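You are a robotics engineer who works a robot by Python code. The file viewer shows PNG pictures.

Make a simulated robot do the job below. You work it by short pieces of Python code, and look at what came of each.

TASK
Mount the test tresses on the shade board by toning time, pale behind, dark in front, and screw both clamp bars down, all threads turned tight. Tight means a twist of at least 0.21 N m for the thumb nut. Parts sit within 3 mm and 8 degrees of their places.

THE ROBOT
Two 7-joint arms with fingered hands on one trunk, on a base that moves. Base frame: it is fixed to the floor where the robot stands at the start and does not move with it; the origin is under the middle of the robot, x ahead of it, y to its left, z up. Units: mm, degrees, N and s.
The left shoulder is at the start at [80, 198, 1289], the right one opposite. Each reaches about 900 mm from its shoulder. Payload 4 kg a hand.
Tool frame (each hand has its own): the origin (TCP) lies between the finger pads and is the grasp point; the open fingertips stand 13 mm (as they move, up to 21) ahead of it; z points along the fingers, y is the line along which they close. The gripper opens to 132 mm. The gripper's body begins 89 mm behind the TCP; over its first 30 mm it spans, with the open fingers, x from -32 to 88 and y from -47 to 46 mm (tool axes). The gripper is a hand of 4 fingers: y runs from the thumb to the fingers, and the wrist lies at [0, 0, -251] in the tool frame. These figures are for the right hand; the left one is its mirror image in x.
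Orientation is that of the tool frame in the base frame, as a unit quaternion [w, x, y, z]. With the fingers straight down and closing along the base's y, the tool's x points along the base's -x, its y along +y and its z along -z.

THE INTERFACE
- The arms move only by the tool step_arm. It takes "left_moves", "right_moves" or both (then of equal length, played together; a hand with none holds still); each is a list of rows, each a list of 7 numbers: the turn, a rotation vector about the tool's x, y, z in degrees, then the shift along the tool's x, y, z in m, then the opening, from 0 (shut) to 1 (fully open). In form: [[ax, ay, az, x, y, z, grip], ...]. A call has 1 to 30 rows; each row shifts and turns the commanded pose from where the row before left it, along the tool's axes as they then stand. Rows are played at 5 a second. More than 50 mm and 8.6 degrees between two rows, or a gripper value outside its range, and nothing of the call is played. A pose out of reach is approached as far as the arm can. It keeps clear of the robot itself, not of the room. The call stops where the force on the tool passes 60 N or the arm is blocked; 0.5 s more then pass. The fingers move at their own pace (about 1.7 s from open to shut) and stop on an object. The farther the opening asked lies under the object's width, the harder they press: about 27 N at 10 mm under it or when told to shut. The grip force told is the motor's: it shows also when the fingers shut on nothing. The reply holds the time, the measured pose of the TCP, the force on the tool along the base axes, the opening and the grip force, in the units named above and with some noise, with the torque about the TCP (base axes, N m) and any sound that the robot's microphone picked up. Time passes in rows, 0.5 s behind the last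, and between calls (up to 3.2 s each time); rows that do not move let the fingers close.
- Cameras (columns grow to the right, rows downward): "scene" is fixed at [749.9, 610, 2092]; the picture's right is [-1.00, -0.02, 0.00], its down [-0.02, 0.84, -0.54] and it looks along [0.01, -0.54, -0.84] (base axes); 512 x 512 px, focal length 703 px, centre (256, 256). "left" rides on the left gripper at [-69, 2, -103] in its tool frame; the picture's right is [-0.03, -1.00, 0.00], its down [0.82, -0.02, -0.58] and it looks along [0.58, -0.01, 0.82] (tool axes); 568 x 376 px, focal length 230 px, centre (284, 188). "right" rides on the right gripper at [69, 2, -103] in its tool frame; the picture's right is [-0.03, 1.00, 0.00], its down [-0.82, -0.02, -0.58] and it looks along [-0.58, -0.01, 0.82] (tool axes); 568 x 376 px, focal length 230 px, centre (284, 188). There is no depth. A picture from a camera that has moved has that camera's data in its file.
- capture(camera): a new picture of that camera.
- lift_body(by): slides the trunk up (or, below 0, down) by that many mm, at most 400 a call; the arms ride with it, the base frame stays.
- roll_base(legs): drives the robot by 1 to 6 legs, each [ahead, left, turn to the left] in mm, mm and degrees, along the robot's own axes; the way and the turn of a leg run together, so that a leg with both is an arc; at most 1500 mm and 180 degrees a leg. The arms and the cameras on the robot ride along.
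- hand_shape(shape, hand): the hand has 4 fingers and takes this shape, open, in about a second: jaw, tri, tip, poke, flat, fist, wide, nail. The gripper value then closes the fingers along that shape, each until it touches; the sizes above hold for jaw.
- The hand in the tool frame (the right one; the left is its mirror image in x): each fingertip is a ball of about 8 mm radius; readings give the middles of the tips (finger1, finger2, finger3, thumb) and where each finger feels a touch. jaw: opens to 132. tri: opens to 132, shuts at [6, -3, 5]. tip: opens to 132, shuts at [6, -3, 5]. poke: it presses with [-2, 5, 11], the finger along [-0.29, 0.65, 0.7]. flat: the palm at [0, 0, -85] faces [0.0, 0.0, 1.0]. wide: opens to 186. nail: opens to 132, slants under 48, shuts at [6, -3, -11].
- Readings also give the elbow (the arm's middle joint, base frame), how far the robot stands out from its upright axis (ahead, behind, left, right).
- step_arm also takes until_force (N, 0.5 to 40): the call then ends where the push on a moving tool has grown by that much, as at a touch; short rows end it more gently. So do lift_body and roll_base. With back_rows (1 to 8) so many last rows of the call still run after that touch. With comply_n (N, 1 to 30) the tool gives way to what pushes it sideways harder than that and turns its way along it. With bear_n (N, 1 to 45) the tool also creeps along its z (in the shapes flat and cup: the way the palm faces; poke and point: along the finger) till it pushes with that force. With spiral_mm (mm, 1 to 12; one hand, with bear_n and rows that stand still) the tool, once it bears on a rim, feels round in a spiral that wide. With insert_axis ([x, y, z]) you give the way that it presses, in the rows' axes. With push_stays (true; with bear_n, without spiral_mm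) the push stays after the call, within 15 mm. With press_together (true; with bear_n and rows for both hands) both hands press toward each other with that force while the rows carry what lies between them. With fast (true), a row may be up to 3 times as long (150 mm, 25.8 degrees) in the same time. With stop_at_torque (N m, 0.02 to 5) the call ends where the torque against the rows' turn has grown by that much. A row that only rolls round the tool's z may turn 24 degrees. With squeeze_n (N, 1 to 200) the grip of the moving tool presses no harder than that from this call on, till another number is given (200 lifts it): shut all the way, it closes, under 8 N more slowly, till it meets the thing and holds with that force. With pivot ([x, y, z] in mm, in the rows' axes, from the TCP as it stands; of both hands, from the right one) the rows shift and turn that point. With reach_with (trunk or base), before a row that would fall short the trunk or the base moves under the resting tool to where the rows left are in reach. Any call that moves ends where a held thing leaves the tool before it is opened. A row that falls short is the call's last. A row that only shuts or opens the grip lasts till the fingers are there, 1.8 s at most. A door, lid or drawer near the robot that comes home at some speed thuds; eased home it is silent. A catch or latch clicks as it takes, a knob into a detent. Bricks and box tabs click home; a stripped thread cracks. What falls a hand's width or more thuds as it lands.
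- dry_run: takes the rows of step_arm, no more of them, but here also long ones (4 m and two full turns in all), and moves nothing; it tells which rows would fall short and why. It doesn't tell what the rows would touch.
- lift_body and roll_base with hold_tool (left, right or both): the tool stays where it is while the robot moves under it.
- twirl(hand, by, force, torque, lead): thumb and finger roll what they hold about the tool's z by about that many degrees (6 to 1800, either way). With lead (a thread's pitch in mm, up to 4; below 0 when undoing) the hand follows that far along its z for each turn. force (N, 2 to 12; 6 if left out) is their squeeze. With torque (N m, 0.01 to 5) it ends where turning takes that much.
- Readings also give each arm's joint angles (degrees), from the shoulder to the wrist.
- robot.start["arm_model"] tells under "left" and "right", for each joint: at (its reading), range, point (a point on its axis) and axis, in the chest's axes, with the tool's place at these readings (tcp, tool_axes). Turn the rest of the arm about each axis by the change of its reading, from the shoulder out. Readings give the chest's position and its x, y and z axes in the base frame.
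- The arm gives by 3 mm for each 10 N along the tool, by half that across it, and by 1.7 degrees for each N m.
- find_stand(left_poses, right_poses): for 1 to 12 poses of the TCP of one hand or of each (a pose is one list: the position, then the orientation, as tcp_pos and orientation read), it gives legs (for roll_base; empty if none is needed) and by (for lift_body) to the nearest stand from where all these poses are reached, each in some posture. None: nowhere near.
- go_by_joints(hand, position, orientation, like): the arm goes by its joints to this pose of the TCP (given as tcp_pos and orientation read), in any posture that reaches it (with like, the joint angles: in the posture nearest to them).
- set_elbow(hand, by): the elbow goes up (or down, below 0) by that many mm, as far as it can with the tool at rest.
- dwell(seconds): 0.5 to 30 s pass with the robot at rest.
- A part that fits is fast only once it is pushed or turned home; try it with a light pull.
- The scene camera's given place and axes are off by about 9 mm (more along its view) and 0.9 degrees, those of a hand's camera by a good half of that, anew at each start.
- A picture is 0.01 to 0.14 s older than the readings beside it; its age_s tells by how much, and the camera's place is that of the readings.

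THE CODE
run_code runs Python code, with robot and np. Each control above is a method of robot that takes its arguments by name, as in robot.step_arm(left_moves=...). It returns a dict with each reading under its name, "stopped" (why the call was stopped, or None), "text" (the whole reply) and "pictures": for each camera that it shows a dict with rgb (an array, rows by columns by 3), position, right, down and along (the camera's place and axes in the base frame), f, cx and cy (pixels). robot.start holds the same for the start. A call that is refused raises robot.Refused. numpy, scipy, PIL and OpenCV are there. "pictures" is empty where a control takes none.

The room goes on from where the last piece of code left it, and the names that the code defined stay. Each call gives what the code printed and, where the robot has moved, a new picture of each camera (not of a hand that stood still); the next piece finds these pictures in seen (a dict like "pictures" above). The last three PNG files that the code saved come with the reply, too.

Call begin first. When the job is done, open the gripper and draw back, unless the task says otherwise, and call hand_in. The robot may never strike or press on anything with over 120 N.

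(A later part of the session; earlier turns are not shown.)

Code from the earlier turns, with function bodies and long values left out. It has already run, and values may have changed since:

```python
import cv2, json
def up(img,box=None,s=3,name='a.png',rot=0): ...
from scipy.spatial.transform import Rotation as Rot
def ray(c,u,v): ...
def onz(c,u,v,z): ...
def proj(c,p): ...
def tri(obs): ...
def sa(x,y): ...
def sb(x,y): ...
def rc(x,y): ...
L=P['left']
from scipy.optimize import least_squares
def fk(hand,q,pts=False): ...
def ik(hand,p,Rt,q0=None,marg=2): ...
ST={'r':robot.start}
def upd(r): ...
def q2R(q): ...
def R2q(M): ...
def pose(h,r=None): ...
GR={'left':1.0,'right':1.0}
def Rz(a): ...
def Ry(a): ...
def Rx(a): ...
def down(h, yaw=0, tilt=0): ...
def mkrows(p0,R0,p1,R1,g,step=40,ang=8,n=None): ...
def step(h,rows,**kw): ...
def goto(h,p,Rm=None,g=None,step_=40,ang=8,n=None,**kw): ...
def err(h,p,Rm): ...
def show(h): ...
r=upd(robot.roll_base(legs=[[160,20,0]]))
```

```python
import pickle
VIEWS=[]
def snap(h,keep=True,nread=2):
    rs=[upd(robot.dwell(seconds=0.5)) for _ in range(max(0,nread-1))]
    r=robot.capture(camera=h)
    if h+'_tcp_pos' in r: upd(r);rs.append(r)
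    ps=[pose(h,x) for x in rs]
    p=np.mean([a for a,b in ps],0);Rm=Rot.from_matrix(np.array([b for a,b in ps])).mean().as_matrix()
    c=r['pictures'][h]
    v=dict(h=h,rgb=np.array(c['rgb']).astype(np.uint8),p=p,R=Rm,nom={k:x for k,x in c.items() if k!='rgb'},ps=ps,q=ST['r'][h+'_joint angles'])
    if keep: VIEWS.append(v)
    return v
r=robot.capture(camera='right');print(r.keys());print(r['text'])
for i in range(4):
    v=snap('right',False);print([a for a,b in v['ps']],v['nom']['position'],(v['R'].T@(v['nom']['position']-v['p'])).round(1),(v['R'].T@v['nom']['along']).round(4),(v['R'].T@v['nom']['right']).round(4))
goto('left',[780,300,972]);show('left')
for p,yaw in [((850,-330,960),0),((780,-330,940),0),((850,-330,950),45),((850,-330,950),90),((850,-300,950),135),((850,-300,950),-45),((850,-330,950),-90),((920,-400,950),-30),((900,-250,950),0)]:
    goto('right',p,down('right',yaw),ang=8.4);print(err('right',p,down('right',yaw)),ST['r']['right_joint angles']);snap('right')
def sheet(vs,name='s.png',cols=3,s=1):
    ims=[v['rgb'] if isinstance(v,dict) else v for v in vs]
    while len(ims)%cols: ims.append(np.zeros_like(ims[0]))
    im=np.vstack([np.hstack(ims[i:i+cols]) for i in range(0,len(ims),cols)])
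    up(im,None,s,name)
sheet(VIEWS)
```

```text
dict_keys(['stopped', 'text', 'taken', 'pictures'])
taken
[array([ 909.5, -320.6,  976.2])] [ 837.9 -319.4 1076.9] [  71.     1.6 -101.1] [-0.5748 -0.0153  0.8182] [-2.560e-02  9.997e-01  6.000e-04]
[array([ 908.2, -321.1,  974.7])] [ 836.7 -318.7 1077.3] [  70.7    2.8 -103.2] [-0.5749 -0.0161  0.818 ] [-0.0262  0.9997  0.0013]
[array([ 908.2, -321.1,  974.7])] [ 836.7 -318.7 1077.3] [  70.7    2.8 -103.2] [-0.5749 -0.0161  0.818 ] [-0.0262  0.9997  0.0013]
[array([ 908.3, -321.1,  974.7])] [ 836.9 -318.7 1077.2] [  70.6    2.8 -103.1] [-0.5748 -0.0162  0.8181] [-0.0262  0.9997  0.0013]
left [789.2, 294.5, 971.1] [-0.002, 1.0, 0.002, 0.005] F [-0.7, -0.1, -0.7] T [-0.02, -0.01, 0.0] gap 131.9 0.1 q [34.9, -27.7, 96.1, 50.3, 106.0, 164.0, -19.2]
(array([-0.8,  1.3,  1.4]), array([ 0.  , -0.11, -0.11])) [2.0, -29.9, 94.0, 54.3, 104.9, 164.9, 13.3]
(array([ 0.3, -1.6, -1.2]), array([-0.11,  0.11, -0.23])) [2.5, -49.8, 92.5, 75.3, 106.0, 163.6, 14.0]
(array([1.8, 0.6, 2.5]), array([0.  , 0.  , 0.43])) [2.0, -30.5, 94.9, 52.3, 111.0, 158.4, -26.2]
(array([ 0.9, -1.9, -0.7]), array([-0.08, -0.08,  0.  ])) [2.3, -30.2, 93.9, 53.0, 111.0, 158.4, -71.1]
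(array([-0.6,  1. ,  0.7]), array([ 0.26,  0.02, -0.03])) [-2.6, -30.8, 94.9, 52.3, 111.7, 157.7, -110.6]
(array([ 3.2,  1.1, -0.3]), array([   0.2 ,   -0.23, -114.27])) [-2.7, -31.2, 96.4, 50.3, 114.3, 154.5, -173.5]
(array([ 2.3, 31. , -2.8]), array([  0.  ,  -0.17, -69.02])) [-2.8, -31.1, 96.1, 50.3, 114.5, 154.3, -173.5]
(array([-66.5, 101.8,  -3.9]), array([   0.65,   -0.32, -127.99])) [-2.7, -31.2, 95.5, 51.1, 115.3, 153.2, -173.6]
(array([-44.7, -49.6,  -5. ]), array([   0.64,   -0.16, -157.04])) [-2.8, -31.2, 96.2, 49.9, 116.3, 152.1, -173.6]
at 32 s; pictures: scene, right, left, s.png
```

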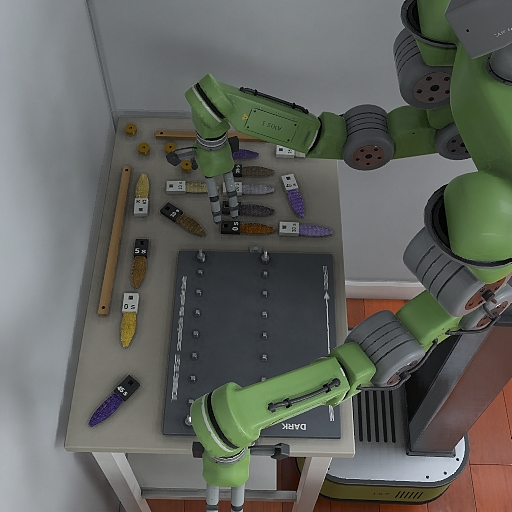

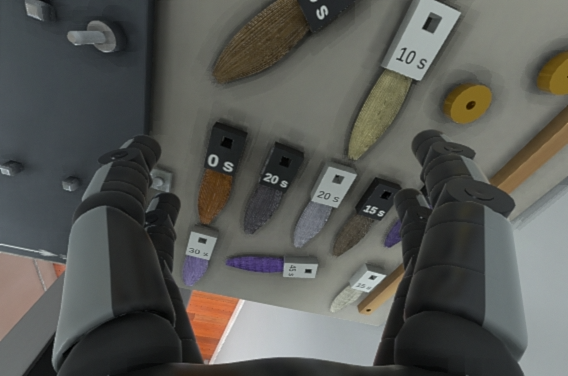

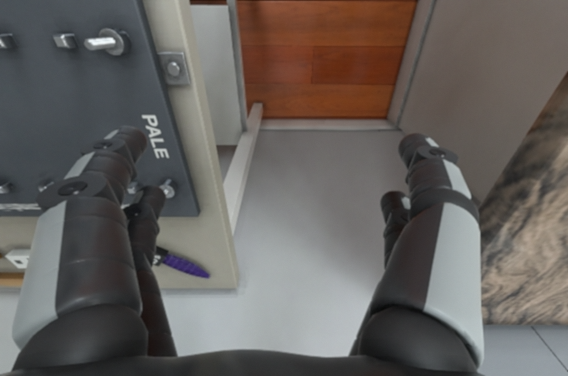

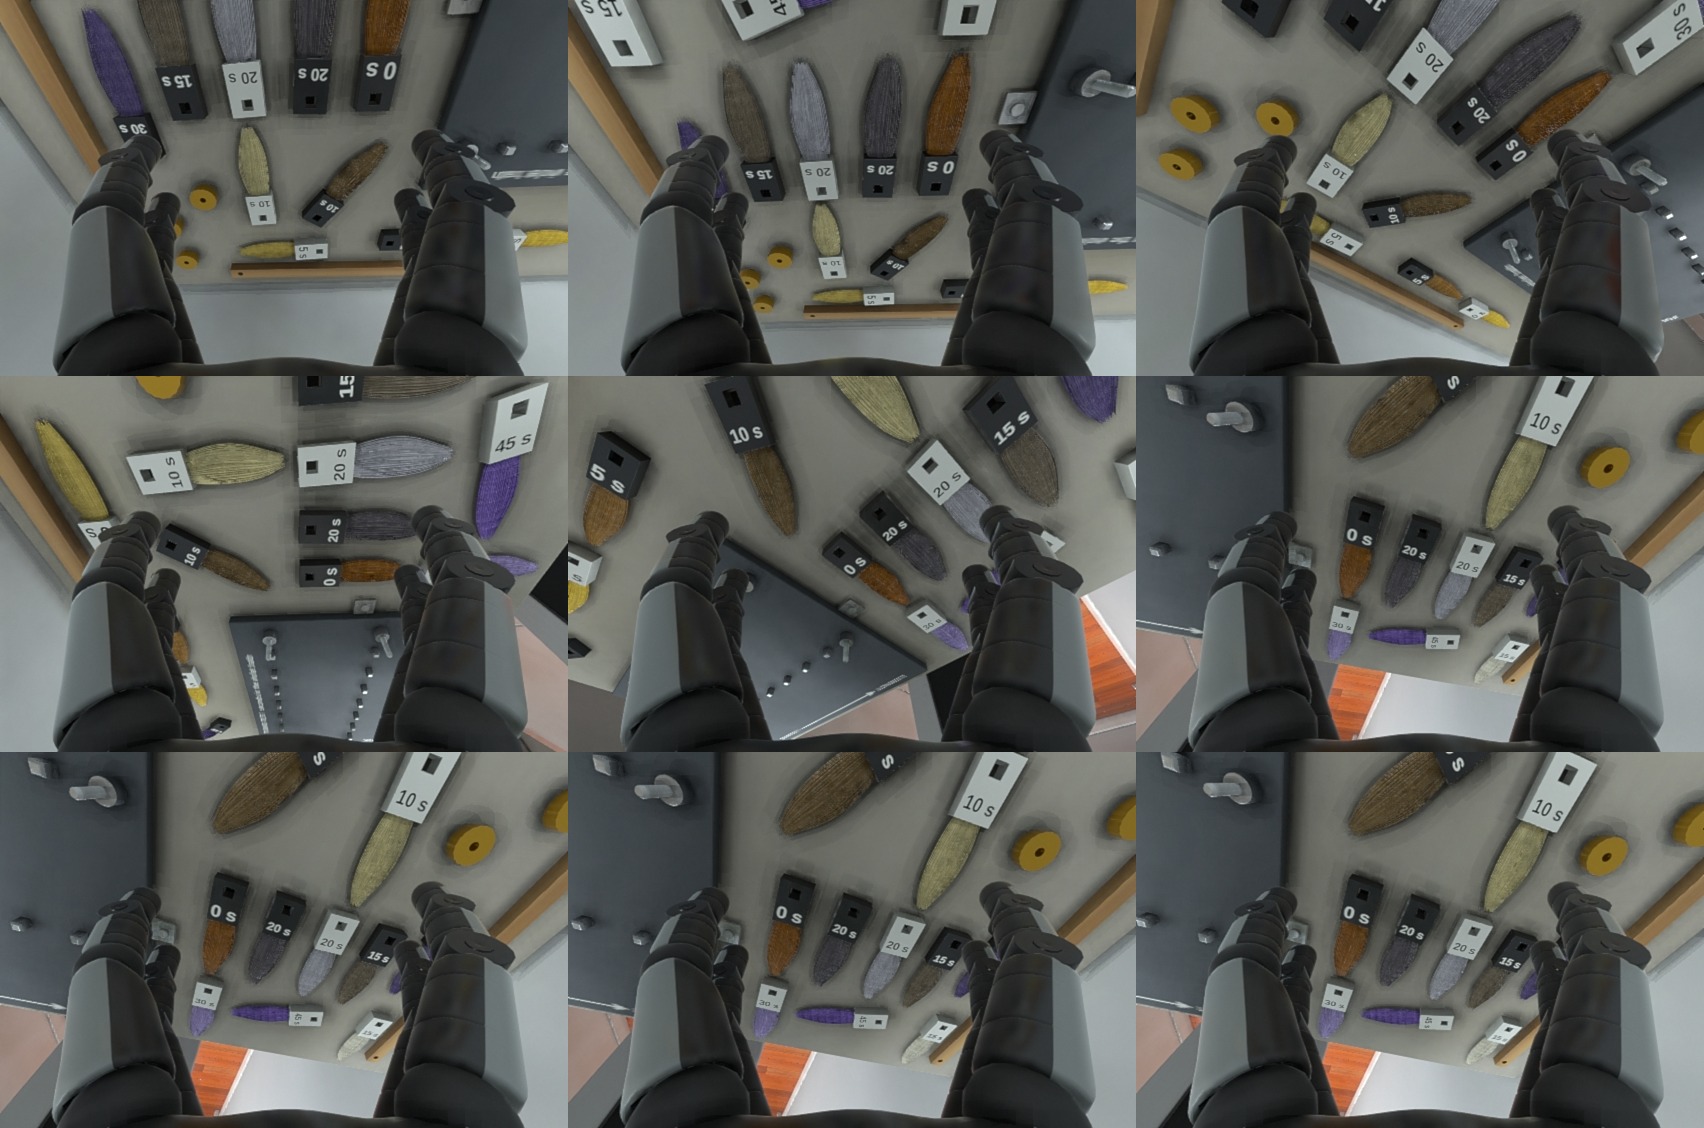

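```python
def step(h,rows,**kw):
    GR[h]=rows[-1][6]
    r=upd(robot.step_arm(**{h+'_moves':rows},**kw))
    r['short']=('out of reach' in r['text'])
    if r['stopped']: print('STOPPED',r['stopped'])
    if r['short']: print([l for l in r['text'].split('\n') if 'out of reach' in l])
    return r
def yawof(h,Rm):
    M=Rm@down(h,0).T;return np.degrees(np.arctan2(M[1,0]-M[0,1],M[0,0]+M[1,1]))
def wrap(a): return (a+180)%360-180
def goto(h,p,Rm=None,g=None,step_=40,ang=8,n=None,**kw):
    p=np.array(p,float)
    p0,R0=pose(h);Rm=R0 if Rm is None else Rm;g=GR[h] if g is None else g
    dy=wrap(yawof(h,Rm)-yawof(h,R0));q7=ST['r'][h+'_joint angles'][6]
    sg=-1 if h=='right' else 1
    if abs(q7+sg*dy)>175 and abs(dy)>30: dy-=360*np.sign(dy)
    if abs(dy)>100:
        Rmid=Rz(dy/2)@R0;pm=(p0+p)/2
        rows=mkrows(p0,R0,pm,Rmid,g,step_,ang)+mkrows(pm,Rmid,p,Rm,g,step_,ang)
    else: rows=mkrows(p0,R0,p,Rm,g,step_,ang,n)
    for i in range(0,len(rows),30):
        r=step(h,rows[i:i+30],**kw)
        if r['stopped'] or r['short']: break
    return r
goto('right',(850,-300,950),down('right',90));goto('right',(850,-300,950),down('right',-45));show('right')
prev=None
for i in range(10):
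    v=snap('right',False);g=cv2.cvtColor(v['rgb'],cv2.COLOR_RGB2GRAY)[0:200,170:400].astype(np.float32)
    if prev is None: prev=g
    print(ST['r']['clock'],v['p'],ST['r']['right_orientation'],v['nom']['position'],(v['R'].T@(v['nom']['position']-v['p'])).round(1),v['nom']['along'],np.round(cv2.phaseCorrelate(prev,g)[0],2),ST['r']['right_joint angles'],ST['r']['robot x, y, heading'])
```

```text
right [851.1, -300.5, 949.4] [0.003, 0.38, 0.925, 0.002] F [0.4, -1.3, 0.6] T [0.0, 0.0, 0.02] gap 132.0 0.1 q [-2.5, -28.8, 90.1, 57.4, 104.9, 164.9, 62.3]
39.8 [ 851.1 -300.6  949.2] [0.001, 0.378, 0.926, 0.001] [ 799.5 -249.3 1052.5] [  72.6    0.8 -103.4] [ 0.406  -0.4155 -0.8139] [0. 0.] [-2.5, -28.8, 90.1, 57.3, 104.9, 164.8, 62.1] [397.2, -120.3, 0.4]
40.3 [ 851.1 -300.7  949.2] [0.001, 0.378, 0.926, 0.001] [ 799.4 -249.3 1052.5] [  72.8    0.8 -103.4] [ 0.4062 -0.4154 -0.8139] [ 0.04 -0.03] [-2.5, -28.8, 90.1, 57.3, 104.9, 164.8, 62.1] [397.2, -120.3, 0.4]
40.8 [ 851.  -300.7  949.2] [0.001, 0.378, 0.926, 0.001] [ 799.4 -249.3 1052.5] [  72.7    0.9 -103.4] [ 0.4062 -0.4153 -0.8139] [ 0.07 -0.04] [-2.5, -28.8, 90.1, 57.3, 104.9, 164.8, 62.1] [397.2, -120.3, 0.4]
41.4 [ 851.  -300.7  949.2] [0.001, 0.378, 0.926, 0.001] [ 799.4 -249.3 1052.5] [  72.7    0.9 -103.4] [ 0.4062 -0.4153 -0.8139] [ 0.06 -0.03] [-2.5, -28.8, 90.1, 57.3, 104.9, 164.8, 62.1] [397.2, -120.3, 0.4]
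41.9 [ 851.1 -300.7  949.3] [0.001, 0.378, 0.926, 0.001] [ 799.4 -249.3 1052.5] [  72.8    0.8 -103.3] [ 0.4062 -0.4154 -0.8139] [ 0.05 -0.05] [-2.5, -28.8, 90.1, 57.3, 104.9, 164.8, 62.1] [397.2, -120.3, 0.4]
42.4 [ 851.1 -300.7  949.2] [0.001, 0.378, 0.926, 0.001] [ 799.4 -249.3 1052.5] [  72.8    0.8 -103.4] [ 0.4062 -0.4153 -0.8139] [ 0.05 -0.02] [-2.5, -28.8, 90.1, 57.3, 104.9, 164.8, 62.1] [397.2, -120.3, 0.4]
42.9 [ 851.1 -300.7  949.2] [0.001, 0.378, 0.926, 0.001] [ 799.4 -249.3 1052.5] [  72.8    0.8 -103.4] [ 0.4062 -0.4153 -0.8139] [ 0.05 -0.04] [-2.5, -28.8, 90.1, 57.3, 104.9, 164.8, 62.1] [397.2, -120.3, 0.4]
43.4 [ 851.1 -300.7  949.2] [0.001, 0.378, 0.926, 0.001] [ 799.4 -249.3 1052.5] [  72.8    0.8 -103.4] [ 0.4062 -0.4153 -0.8139] [ 0.05 -0.04] [-2.5, -28.8, 90.1, 57.3, 104.9, 164.8, 62.1] [397.2, -120.3, 0.4]
43.9 [ 851.  -300.7  949.2] [0.001, 0.378, 0.926, 0.001] [ 799.4 -249.3 1052.5] [  72.7    0.9 -103.4] [ 0.4062 -0.4153 -0.8139] [ 0.06 -0.03] [-2.5, -28.8, 90.1, 57.3, 104.9, 164.8, 62.1] [397.2, -120.3, 0.4]
44.4 [ 851.  -300.7  949.2] [0.001, 0.378, 0.926, 0.001] [ 799.4 -249.3 1052.5] [  72.7    0.9 -103.4] [ 0.4062 -0.4154 -0.8139] [ 0.05 -0.04] [-2.5, -28.8, 90.1, 57.3, 104.9, 164.8, 62.1] [397.2, -120.3, 0.4]
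at 44 s; pictures: scene, right
```

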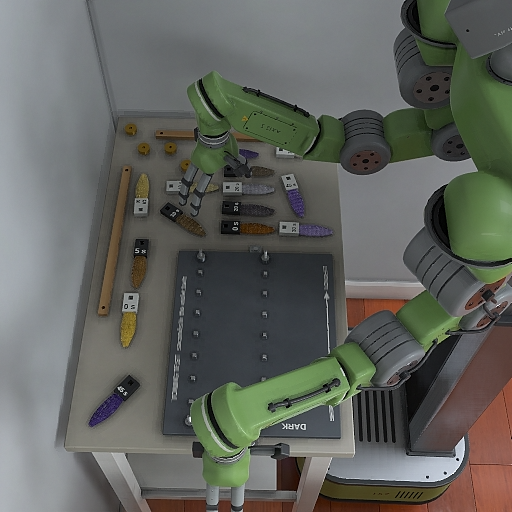

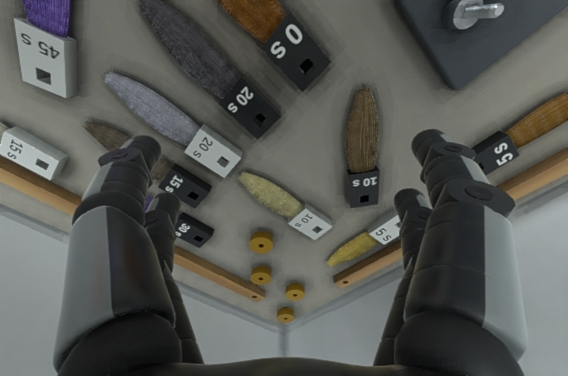

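```python
snap('right')
goto('left',[720,440,972],down('left',45));show('left')
for p,yaw in [((850,-330,950),-90),((920,-400,950),-30),((950,-400,940),0),((950,-280,940),20),((900,-250,950),0),((730,-400,935),0),((720,-300,935),-20),((740,-120,940),0),((840,-120,945),0),((820,-100,950),-90),((820,-100,950),90),((820,20,950),90),((800,60,950),0),((720,60,945),0),((820,80,950),-60),((800,-20,950),160)]:
    goto('right',p,down('right',yaw),ang=8.4);print(err('right',p,down('right',yaw)),ST['r']['right_joint angles']);snap('right')
sheet(VIEWS[10:19],'s1.png');sheet(VIEWS[17:],'s2.png')
```

```text
left [721.0, 441.4, 969.5] [0.003, 0.924, 0.382, -0.002] F [-0.2, 0.4, -0.2] T [-0.02, 0.01, -0.01] gap 131.9 0.1 q [56.2, -7.7, 84.6, 39.4, 111.0, 158.5, 9.4]
(array([-0.4,  1.1,  0.7]), array([ 0.24,  0.08, -0.57])) [2.1, -28.7, 88.9, 58.1, 104.9, 165.1, 103.5]
(array([ 1.1, -2.9, -0.7]), array([0.28, 0.16, 0.09])) [11.3, -7.0, 84.0, 34.3, 122.4, 145.3, 51.0]
(array([-1.5,  1.7,  1.1]), array([-0.23, -0.11,  0.11])) [10.0, 0.2, 80.0, 27.9, 127.5, 137.8, 27.7]
(array([-0.6,  2.7,  0.3]), array([ 0.21,  0.15, -0.08])) [-4.5, -0.9, 81.3, 27.1, 128.3, 137.2, 23.0]
(array([ 1.6, -2.7, -0.3]), array([-0.57,  0.  ,  0.11])) [-8.8, -14.1, 88.5, 38.0, 119.8, 147.4, 39.2]
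["right hand out of reach, approached as far as the arm can: row 5 (row 5: the arm would meet the robot's body; short by 38.0 mm and 0.0 degrees)"]
(array([58. , 49.5,  2.9]), array([0.11, 0.  , 0.11])) [6.6, -48.8, 96.0, 70.4, 108.0, 161.8, 11.4]
(array([0. , 0.3, 0.9]), array([ 0.07, -0.25, -0.04])) [-4.1, -65.1, 91.7, 91.9, 104.8, 164.9, 39.2]
(array([-1.5, -1.1, -1.5]), array([ 0.  , -0.23, -0.11])) [-37.0, -43.1, 93.4, 68.4, 105.0, 164.7, 52.4]
(array([-0.1,  0.9,  2. ]), array([ 0.  ,  0.  , -0.11])) [-28.6, -16.8, 85.8, 47.2, 112.0, 157.2, 51.0]
(array([-0.4, -3.7, -0.4]), array([-0.24, -0.08,  0.16])) [-32.2, -17.7, 79.3, 56.5, 105.3, 164.2, 137.8]
(array([-1.7,  0.9,  0.2]), array([0.49, 0.32, 0.16])) [-32.2, -21.9, 95.1, 40.6, 118.7, 150.2, -29.3]
(array([ 2.1,  2.5, -0.4]), array([-0.32, -0.32,  0.  ])) [-44.6, 4.4, 74.6, 33.7, 119.9, 147.4, -15.0]
(array([-1. , -1.1, -1.5]), array([-0.23, -0.11, -0.34])) [-49.5, 9.5, 62.0, 42.5, 116.8, 151.3, 77.1]
(array([-4.5, -0.8,  0.7]), array([-0.11,  0.11, -0.23])) [-57.5, -6.2, 73.6, 46.6, 117.2, 151.2, 85.1]
(array([3.7, 2. , 0.6]), array([ 0.5 , -0.29,  0.25])) [-49.0, 21.4, 43.8, 48.7, 118.6, 149.5, 137.6]
(array([-0.2, -1.5,  1.3]), array([-0.43,  0.19,  0.19])) [-42.7, -11.9, 92.4, 28.8, 124.9, 141.3, -82.2]
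at 90 s; pictures: scene, right, left, s1.png, s2.png
```

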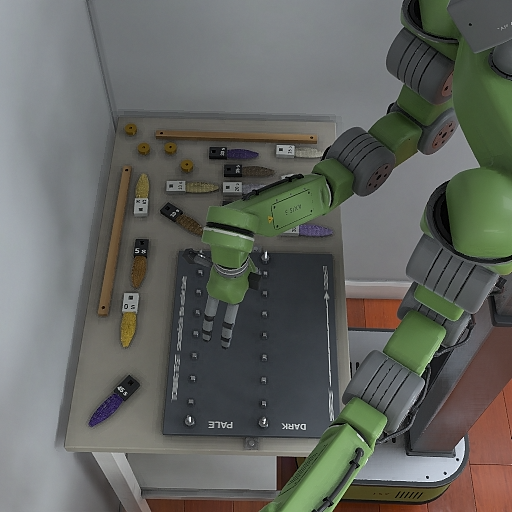

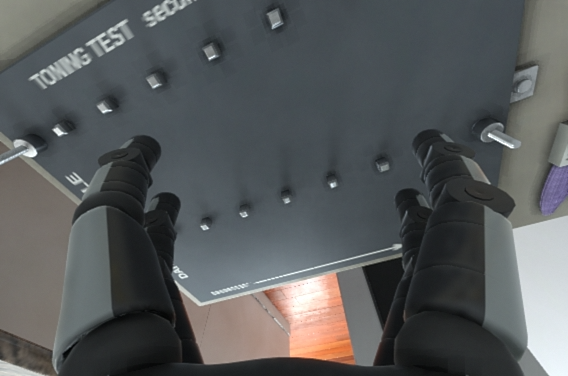

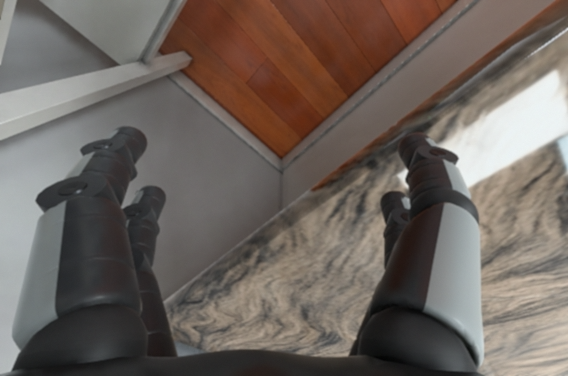

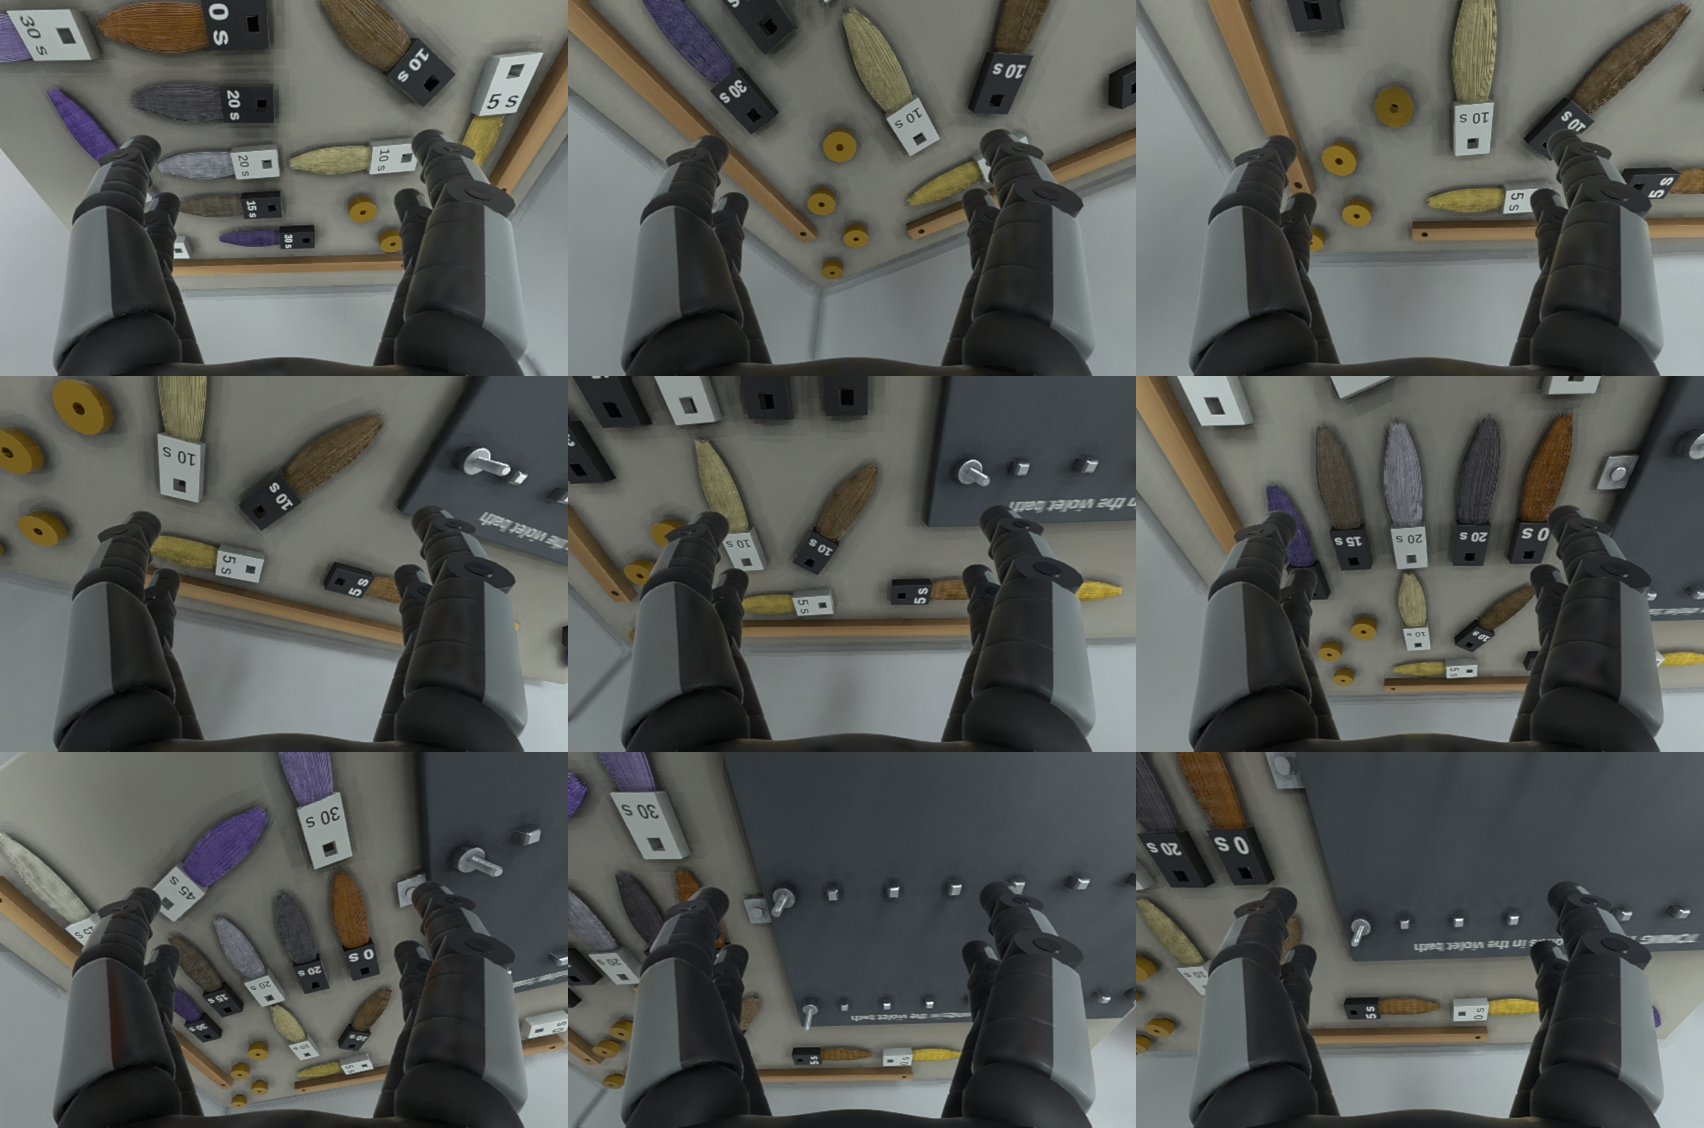

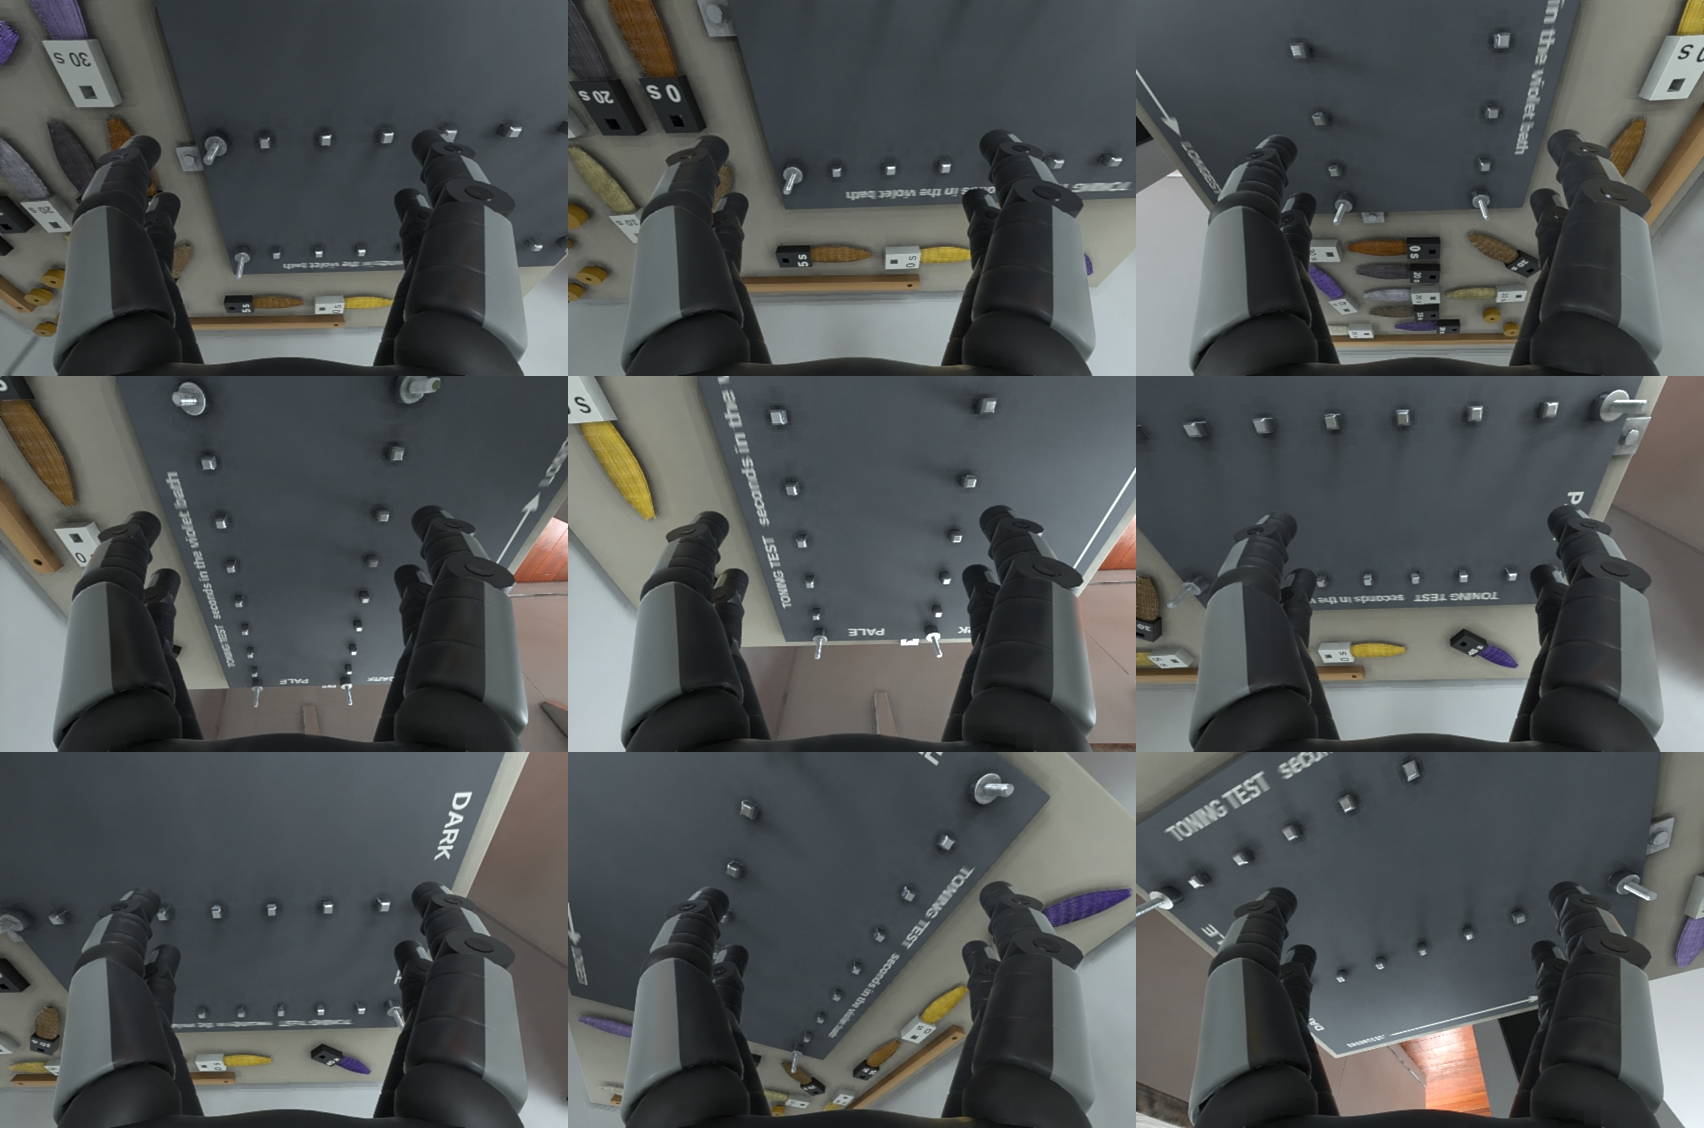

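```python
cl=seen['left']
def planeYZ(c,pts):
    out=[]
    for u,v in pts:
        o,d=ray(c,u,v);out.append((o[1:].round(),round(d[1]/d[2],3)))
    return out
print(planeYZ(cl,[(283,207),(165,305),(500,55)]))
print(planeYZ(L,[(0,262),(22,292)]))
for z in (700,800,900): print(z,onz(cl,283,207,z).round(),onz(cl,165,305,z).round(),onz(L,0,262,z).round())
# nominal camera models
def camnom(v):
    n=v['nom'];return np.array(n['position'],float),np.array([n['right'],n['down'],n['along']],float).T
def orthonorm(M):
    U,_,Vt=np.linalg.svd(M);return U@Vt
offs=np.array([v['R'].T@(v['nom']['position']-v['p']) for v in VIEWS]);print(offs.mean(0),offs.std(0))
rr=Rot.from_matrix(np.array([v['R'].T@orthonorm(camnom(v)[1]) for v in VIEWS]));print(np.degrees((rr*rr.mean().inv()).as_rotvec()).std(0),rr.mean().as_matrix())
CAL={'right':np.zeros(8),'left':np.zeros(8)}
def cam(v,cal=None):
    cal=CAL[v['h']] if cal is None else cal
    o,M=camnom(v);M=orthonorm(M)
    o=o+M@cal[:3];M=M@Rot.from_rotvec(np.radians(cal[3:6])).as_matrix()
    return dict(position=o,right=M[:,0],down=M[:,1],along=M[:,2],f=v['nom']['f']*(1+cal[6]),cx=283.5,cy=187.5)
fm=np.zeros((376,568),np.uint8)
cv2.fillPoly(fm,[np.array([(48,376),(70,205),(95,150),(135,130),(165,140),(160,185),(185,195),(180,260),(208,352),(290,352),(360,356),(396,260),(392,190),(415,185),(408,135),(440,125),(480,150),(515,195),(532,376)])],1)
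def ortho(v,z,x0,x1,y0,y1,res=0.5,c=None,mask=False):
    c=c or cam(v)
    xs=np.arange(x1,x0,-res);ys=np.arange(y1,y0,-res)   # picture up = +x, picture left = +y
    X,Y=np.meshgrid(xs,ys,indexing='ij');Pp=np.stack([X,Y,np.full_like(X,z)],-1)
    uv=proj(c,Pp).astype(np.float32);dep=(Pp-c['position'])@c['along']
    uv[dep<10]=-100
    im=cv2.remap(v['rgb'],uv[...,0],uv[...,1],cv2.INTER_CUBIC)
    if mask:
        m=cv2.remap((1-fm).astype(np.uint8),uv[...,0],uv[...,1],cv2.INTER_NEAREST);return im,m,dep
    return im
sheet([ortho(VIEWS[i],866,680,1100,-540,-120,0.8) for i in (0,1,3,9,10,12)],'s1.png')
```

```text
[(array([ 392., 1075.]), np.float64(-0.593)), (array([ 392., 1075.]), np.float64(-0.675)), (array([ 392., 1075.]), np.float64(-0.622))]
[(array([  96., 1090.]), np.float64(-1.919)), (array([  96., 1090.]), np.float64(-2.004))]
700 [890. 614. 700.] [1425.  645.  700.] [ 18. 844. 700.]
800 [833. 555. 800.] [1225.  577.  800.] [156. 652. 800.]
900 [775. 495. 900.] [1024.  510.  900.] [294. 460. 900.]
[  70.04632473    1.54851105 -103.65221778] [1.71349795 1.35808602 0.70373552]
[0.08613753 0.11543711 0.07137925] [[-2.54766107e-02 -8.16065592e-01 -5.77397516e-01]
 [ 9.99675242e-01 -2.11405116e-02 -1.42298721e-02]
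 [-5.93969950e-04 -5.77572531e-01  8.16339157e-01]]
at 90 s; pictures: s1.png
```

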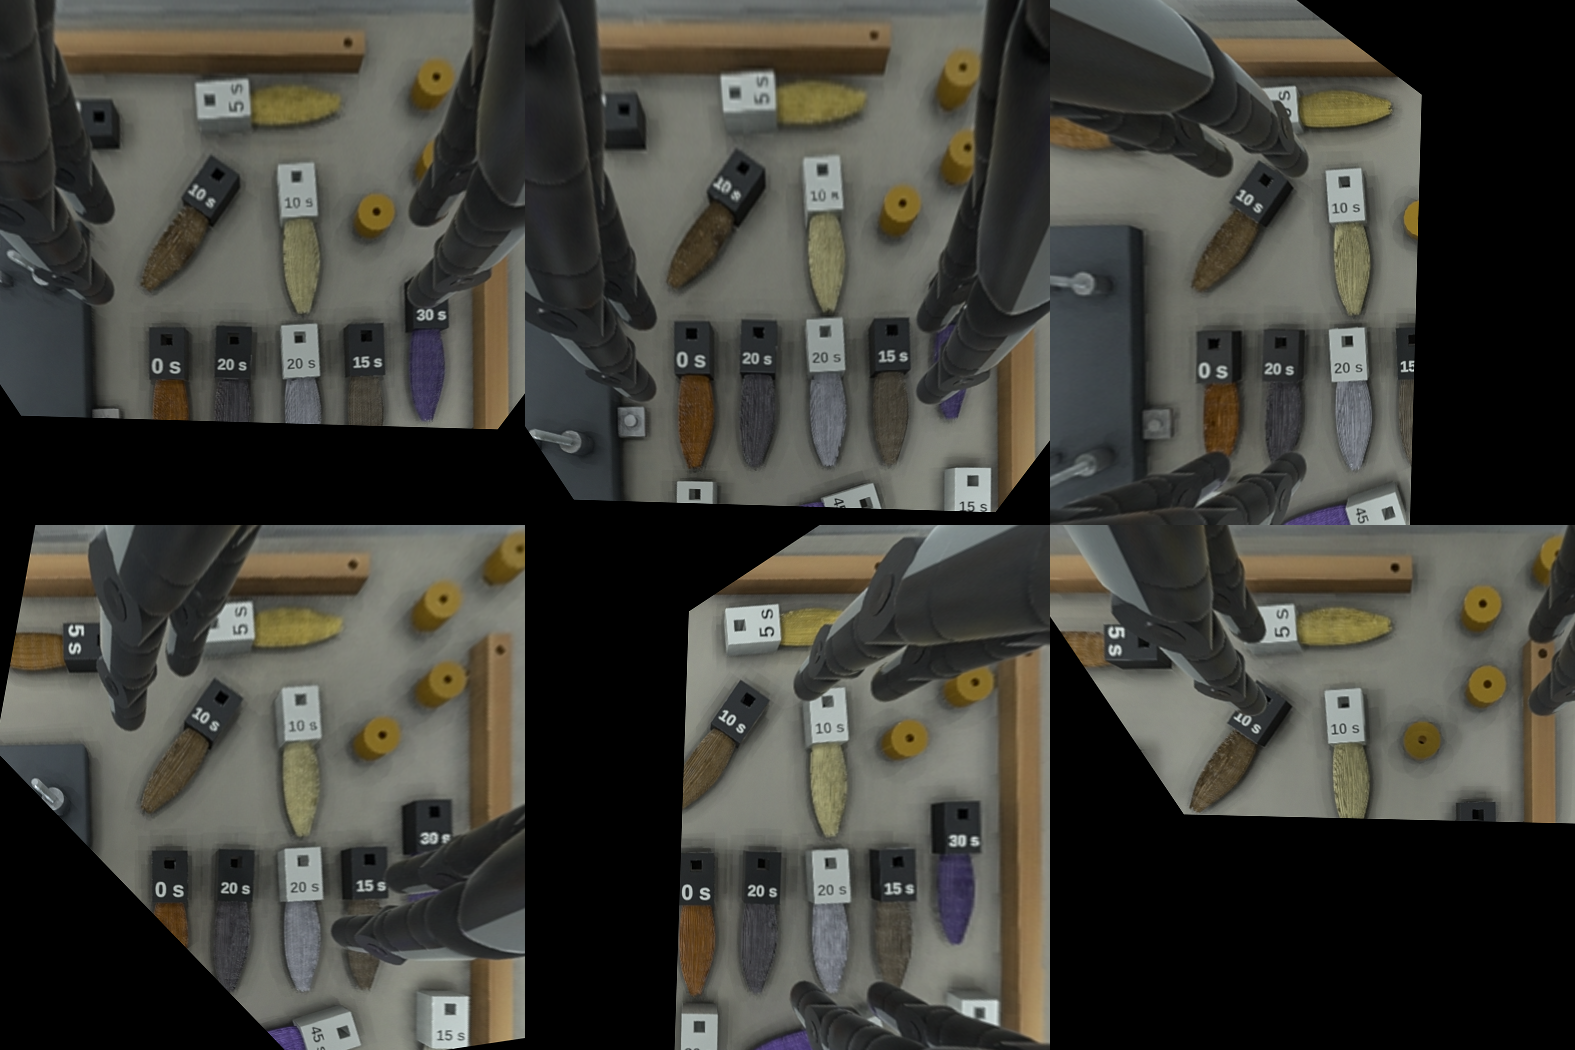

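```python
FE={'p10':[938,-359,866],'p20':[810,-360,866],'d0':[807,-255,866],'d20':[809,-306,866],'d15':[810,-413,866],'d30':[849,-465,866],'d10':[944,-281,866],'p5':[1021,-307,866],'d5':[1000,-183,866],'p30':[688,-257,866],'p45':[693,-372,866],'p0':[1012,-50,866],'d45':[1005,128,866],
 't1':[905,-90,860],'t2':[905,-55,860],'t3':[905,-20,860],'t4':[905,20,860],'t5':[905,65,860],'t6':[905,100,860],'t7':[905,125,860],'t8':[820,195,860],'t9':[690,195,860]}
FE={k:np.array(v,float) for k,v in FE.items()}
def gray(im): return cv2.cvtColor(im,cv2.COLOR_RGB2GRAY).astype(np.float32)
def subpix(Rr,loc):
    x,y=loc;dx=dy=0
    if 0<x<Rr.shape[1]-1 and 0<y<Rr.shape[0]-1:
        dx=0.5*(Rr[y,x-1]-Rr[y,x+1])/(Rr[y,x-1]-2*Rr[y,x]+Rr[y,x+1]);dy=0.5*(Rr[y-1,x]-Rr[y+1,x])/(Rr[y-1,x]-2*Rr[y,x]+Rr[y+1,x])
        return x+dx,y+dy
    return None
FMS={'right':fm,'left':fm[:,::-1].copy()}
def ortho(v,z,x0,x1,y0,y1,res=0.5,c=None,mask=False):
    c=c or cam(v)
    xs=x1-res*np.arange(int(round((x1-x0)/res))+1);ys=y1-res*np.arange(int(round((y1-y0)/res))+1)
    X,Y=np.meshgrid(xs,ys,indexing='ij');Pp=np.stack([X,Y,np.full_like(X,z)],-1)
    uv=proj(c,Pp).astype(np.float32);dep=(Pp-c['position'])@c['along']
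    uv[dep<10]=-100
    im=cv2.remap(v['rgb'],uv[...,0],uv[...,1],cv2.INTER_CUBIC)
    if mask:
        m=cv2.remap((1-fm).astype(np.uint8),uv[...,0],uv[...,1],cv2.INTER_NEAREST);return im,m,dep
    return im
def pixarea(c,p):
    J=np.array([proj(c,p+[1,0,0])-proj(c,p),proj(c,p+[0,1,0])-proj(c,p)]);return np.linalg.svd(J)[1][1]
TPL={}
def match(views,FE,hs=10,sr=9,res=0.25,thr=0.75,camf=None,newtpl=True,minres=0.55):
    camf=camf or cam;obs=[];dbg=[]
    for k,p in FE.items():
        cand=[]
        for i,v in enumerate(views):
            c=camf(v)
            if (p-c['position'])@c['along']<20: continue
            im,m,dep=ortho(v,p[2],p[0]-hs,p[0]+hs,p[1]-hs,p[1]+hs,res,c,True)
            if m.min()>0 and pixarea(c,p)>minres: cand.append((pixarea(c,p),i,im))
        if newtpl:
            if len(cand)<2: continue
            cand.sort(key=lambda a:-a[0]);TPL[k]=cand[0][2]
        if k not in TPL: continue
        T=gray(TPL[k]);dbg.append(TPL[k])
        for a,i,_ in cand:
            c=camf(views[i]);w=hs+sr
            im=gray(ortho(views[i],p[2],p[0]-w,p[0]+w,p[1]-w,p[1]+w,res,c))
            Rr=cv2.matchTemplate(im,cv2.GaussianBlur(T,(0,0),1.5),cv2.TM_CCOEFF_NORMED);_,mx,_,loc=cv2.minMaxLoc(Rr);s=subpix(Rr,loc)
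            if mx<thr or s is None: continue
            q=np.array([p[0]+sr-s[1]*res,p[1]+sr-s[0]*res,p[2]]);obs.append((k,i,proj(c,q),mx))
    return obs,dbg
def BA(views,obs,FE,camfun,x0,pri,fixpts=False):
    ks=sorted({o[0] for o in obs if sum(1 for b in obs if b[0]==o[0])>=(1 if fixpts else 3)});obs=[o for o in obs if o[0] in ks];n=len(x0)
    def f(x):
        cs={i:camfun(views[i],x[:n]) for i in {o[1] for o in obs}}
        pts=dict(zip(ks,x[n:].reshape(-1,3))) if not fixpts else FE
        return np.r_[np.concatenate([proj(cs[i],pts[k])-uv for k,i,uv,_ in obs]),x[:n]*pri]
    r=least_squares(f,np.r_[x0,np.concatenate([FE[k] for k in ks])] if not fixpts else x0,loss='soft_l1',f_scale=0.7,x_scale='jac')
    res=r.fun[:-n].reshape(-1,2)
    return r.x[:n],(dict(zip(ks,r.x[n:].reshape(-1,3))) if not fixpts else {}),res,obs
pri=np.array([.1,.1,.1,.5,.5,.5,300,1])
for it in range(3):
    obs,dbg=match(VIEWS,FE,sr=9 if it==0 else 5)
    cal,pts,res,obs=BA(VIEWS,obs,FE,cam,CAL['right'],pri);CAL['right']=cal;FE.update(pts)
    print(len(obs),cal.round(3),np.median(np.linalg.norm(res,axis=1)),np.sqrt((res**2).mean()))
for k,p in pts.items(): print(k,p.round(1),sum(1 for o in obs if o[0]==k))
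for i in range(len(VIEWS)):
    e=np.array([r for r,o in zip(res,obs) if o[1]==i])
    if len(e): print(i,len(e),e.mean(0).round(2),e.std(0).round(2))
sheet(dbg,'s1.png',8,2)
```

```text
90 [-0.948  1.389 -1.524  0.324 -0.086 -0.163 -0.     0.   ] 0.6168519812535616 1.0582803495945114
93 [-0.973 -0.225 -0.307  0.136 -0.07  -0.173 -0.    -0.   ] 0.6420957986598056 0.6803837251972079
96 [-0.965 -0.345 -0.15   0.14  -0.067 -0.185  0.     0.   ] 0.6854652342123808 0.681929192464143
d0 [ 804.7 -256.1  871.7] 13
d10 [ 944.  -281.9  871.2] 9
d15 [ 813.1 -410.7  872.1] 8
d20 [ 810.5 -307.2  871.6] 14
d5 [ 999.4 -185.6  870.2] 3
p10 [ 935.7 -353.3  871.8] 12
p20 [ 810.4 -362.6  872.2] 14
p30 [ 686.1 -257.9  872.5] 8
p45 [ 694.4 -370.6  871.2] 3
p5 [1013.1 -304.   872.5] 4
t3 [901.7 -23.1 871.8] 4
t4 [902.2  15.6 871.9] 4
0 6 [0.32 1.38] [0.14 0.39]
1 4 [ 0.21 -1.03] [0.5  0.23]
2 6 [-0.21 -0.31] [0.19 0.22]
3 6 [-0.4  -0.03] [0.55 0.11]
4 7 [0.18 0.47] [0.21 0.23]
5 5 [ 0.73 -0.27] [0.09 0.23]
6 5 [-1.18  0.65] [0.08 0.21]
7 6 [-1.02 -1.89] [0.24 0.6 ]
8 6 [0.42 0.53] [0.13 0.14]
9 6 [-0.32  0.35] [0.17 0.19]
10 8 [ 0.35 -0.07] [0.35 0.15]
11 2 [-0.19 -0.78] [0.03 0.02]
12 1 [-0.03 -0.89] [0. 0.]
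13 4 [0.13 0.28] [0.07 0.11]
14 3 [-0.19 -0.26] [0.07 0.15]
15 3 [-0.38  0.19] [0.39 0.19]
16 6 [ 0.27 -0.31] [0.29 0.3 ]
17 2 [ 0.14 -0.51] [0.18 0.16]
18 2 [-0.58  0.01] [0.14 0.07]
20 2 [0.61 0.42] [0.   0.06]
21 2 [-0.35 -0.91] [0.   0.06]
22 2 [1.34 0.12] [0.01 0.02]
24 2 [-0.15 -0.07] [0.   0.07]
at 90 s; pictures: s1.png
```

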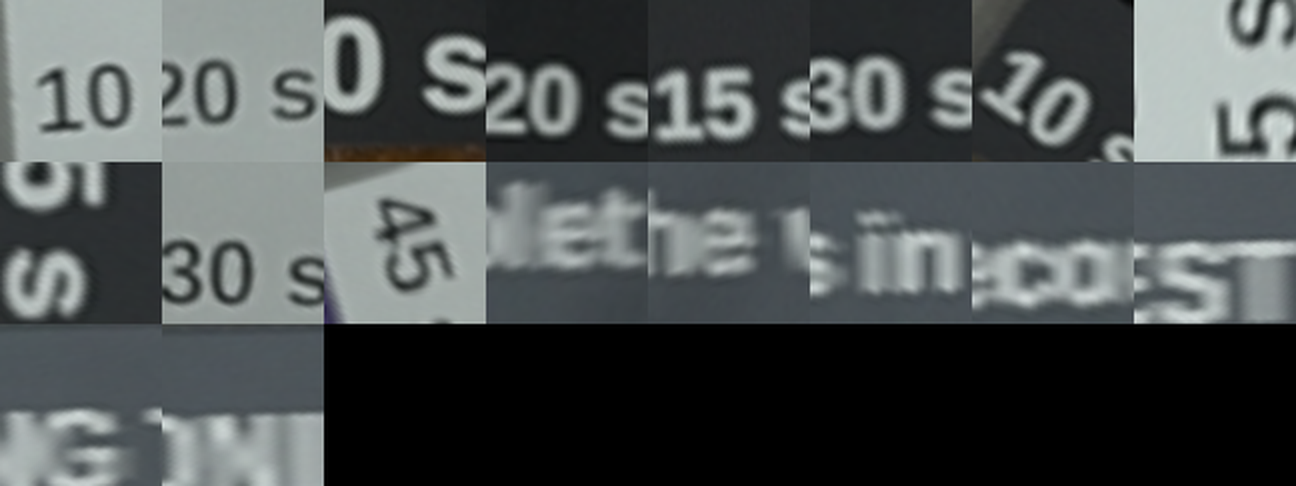

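```python
A=np.vstack([np.hstack([v['R'],np.eye(3)[:,:2]]) for v in VIEWS]);b=np.concatenate([v['nom']['position']-v['p'] for v in VIEWS])
x=np.linalg.lstsq(A,b,rcond=None)[0];print(x.round(2),(A@x-b).reshape(-1,3).std(0))
print((b-A[:,:3]@np.array([69,2,-103])).reshape(-1,3).round(1)[:8])
M0=rr.mean().as_matrix()
def camT(v,cal):
    o=v['p']+v['R']@(np.array([70,2,-103.6])+cal[:3]);M=v['R']@M0@Rot.from_rotvec(np.radians(cal[3:6])).as_matrix()
    return dict(position=o,right=M[:,0],down=M[:,1],along=M[:,2],f=v['nom']['f']*(1+cal[6]),cx=283.5,cy=187.5)
calT,ptsT,resT,_=BA(VIEWS,obs,FE,camT,np.zeros(8),pri);print(calT.round(3),np.sqrt((resT**2).mean()))
print(np.mean([ptsT[k]-pts[k] for k in pts],0))
def camM(v,cal):
    a=cam(v,cal[:8]);b=camT(v,np.r_[calT[:8]]);w=cal[8];w2=cal[9]
    o=a['position']*(1-w)+w*(b['position']+np.r_[x[3:5],0])
    Ma=np.array([a['right'],a['down'],a['along']]).T;Mb=np.array([b['right'],b['down'],b['along']]).T
    M=orthonorm(Ma*(1-w2)+w2*Mb)
    return dict(position=o,right=M[:,0],down=M[:,1],along=M[:,2],f=a['f'],cx=283.5,cy=187.5)
calM,ptsM,resM,_=BA(VIEWS,obs,FE,camM,np.r_[CAL['right'],.3,.3],np.r_[pri,0,0]);print(calM.round(3),np.sqrt((resM**2).mean()))
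```

```text
[  69.44    1.35 -103.65   -1.82    0.79] [0.74704421 0.83312818 0.70122834]
[[-3.7 -0.6  0.3]
 [-1.9  1.4  0.5]
 [-1.8  0.5  0.5]
 [-0.5  1.7 -0.6]
 [ 0.4  0.6 -0. ]
 [-2.3  1.2  0.4]
 [-0.4  1.   0.6]
 [-2.1 -0.9  1. ]]
[ 4.880e-01 -2.007e+00 -1.689e+00  1.330e-01  6.600e-02 -3.260e-01
  1.000e-03 -0.000e+00] 0.634082931419185
[ 1.56153827 -0.97387744  1.2477731 ]
[-0.921 -0.556  0.155  0.167 -0.133 -0.101  0.     0.     0.502  0.627] 0.3878558432044886
at 90 s; pictures: none, as the robot has not moved
```

```python
for p,yaw,tl in [((850,-260,950),90,0),((860,-330,940),0,-25),((900,-330,945),0,-30),((930,-300,950),0,14)]:
    goto('right',p,down('right',yaw,tl),ang=8.4);print(err('right',p,down('right',yaw,tl)),ST['r']['right_joint angles']);snap('right')
for p,Rm in [((880,-330,950),Rx(22)@down('right',0,-10)),((880,-330,950),Rx(-22)@down('right',0,-10))]:
    goto('right',p,Rm,ang=8.4);print(err('right',p,Rm),ST['r']['right_joint angles']);snap('right')
goto('right',(900,-430,960),down('right',0))
goto('left',(850,250,972),down('left',0))
LV0=len(VIEWS)
for p,Rm in [((930,110,945),down('left',0)),((950,-60,940),down('left',0)),((950,-150,940),down('left',-30)),((900,-130,945),down('left',-70)),((850,-140,950),down('left',-100)),((900,-60,945),down('left',-150)),((900,-20,945),down('left',-90)),((930,0,945),down('left',20)),((950,40,945),down('left',60)),((880,20,945),down('left',110)),((880,0,950),down('left',0,-25)),((860,-100,950),down('left',-60,-25)),((850,120,950),down('left',0))]:
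    goto('left',p,Rm,ang=8.4);print(err('left',p,Rm),ST['r']['left_joint angles']);snap('left')
sheet(VIEWS[LV0:LV0+12],'s1.png')
```

```text
(array([ 0.7, -1.3, -1.8]), array([0.4 , 0.08, 0.24])) [-8.3, -29.0, 94.6, 51.4, 110.1, 159.8, -61.8]
(array([0.5, 0.6, 0.4]), array([ 0.25, -0.07, -0.06])) [2.8, -32.3, 58.1, 103.9, 132.9, 132.0, 39.8]
(array([-1. ,  0.5,  0.4]), array([0.11, 0.2 , 0.03])) [2.7, -27.5, 55.8, 100.4, 138.9, 122.6, 45.8]
(array([-0.8,  0.4, -0.4]), array([-0.24, -0.33, -0.09])) [-1.8, 10.5, 73.2, 19.1, 111.8, 157.7, 23.8]
(array([-0.7,  0.3,  1.5]), array([ 0.12,  0.32, -0.09])) [16.6, -23.1, 71.4, 69.3, 147.3, 145.8, 28.1]
(array([-0.3, -0.3, -1.6]), array([ 0.11, -0.13,  0.2 ])) [-12.3, -27.6, 77.0, 66.2, 102.7, 138.2, 38.6]
(array([-2.3,  0.2,  0.1]), array([ 0.11, -0.11,  0.11])) [4.1, -1.7, 63.4, 54.9, 111.7, 157.4, 17.5]
(array([3.1, 3.4, 1.7]), array([ 0.11, -0.34,  0.11])) [-15.9, 12.8, 46.4, 57.0, 112.6, 156.3, 38.5]
(array([-1.8, -3.7, -2.8]), array([ 0.34,  0.38, -0.02])) [-26.2, 21.5, 40.5, 50.5, 119.3, 148.5, 25.4]
(array([-0.4,  3.6,  0.9]), array([-0.51,  0.08,  0.11])) [-25.8, 1.6, 63.7, 49.2, 117.1, 151.9, -17.7]
(array([ 0.4, -1.8,  0.8]), array([ 0.37, -0.44, -0.55])) [-30.8, -11.1, 77.3, 47.9, 116.7, 151.0, -42.8]
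(array([-0.3,  1.9, -2. ]), array([-0.2 ,  0.3 ,  0.13])) [-17.8, -10.3, 84.0, 35.2, 126.3, 140.0, -96.3]
(array([0.8, 1.2, 1.3]), array([-0.16, -0.32, -0.08])) [-12.9, -10.9, 76.6, 48.0, 118.8, 149.4, -48.6]
(array([ 0. , -1.5, -0.6]), array([0.07, 0.25, 0.15])) [-10.0, 3.2, 55.1, 59.9, 104.6, 165.1, 44.3]
(array([0.6, 0. , 1.6]), array([-0.1 , -0.06,  0.  ])) [-4.7, 8.1, 49.7, 60.7, 104.6, 165.2, 79.1]
(array([-0.6, -0.9, -1.2]), array([ 0.44, -0.17, -0.3 ])) [-8.5, -14.4, 70.1, 62.9, 104.3, 165.1, 132.5]
(array([-0.7,  1. ,  0.9]), array([-0.25, -0.07,  0.06])) [-14.5, -36.3, 69.4, 87.7, 134.1, 118.6, 62.4]
(array([-0.6, -0.8, -0.5]), array([-0.  ,  0.1 ,  0.39])) [-14.8, -30.6, 72.6, 77.2, 153.6, 125.5, 6.9]
(array([ 1.3,  1. , -2.8]), array([ 0.  ,  0.11, -0.34])) [6.7, -28.3, 88.4, 55.4, 113.8, 155.1, 16.6]
at 140 s; pictures: scene, right, left, s1.png
```

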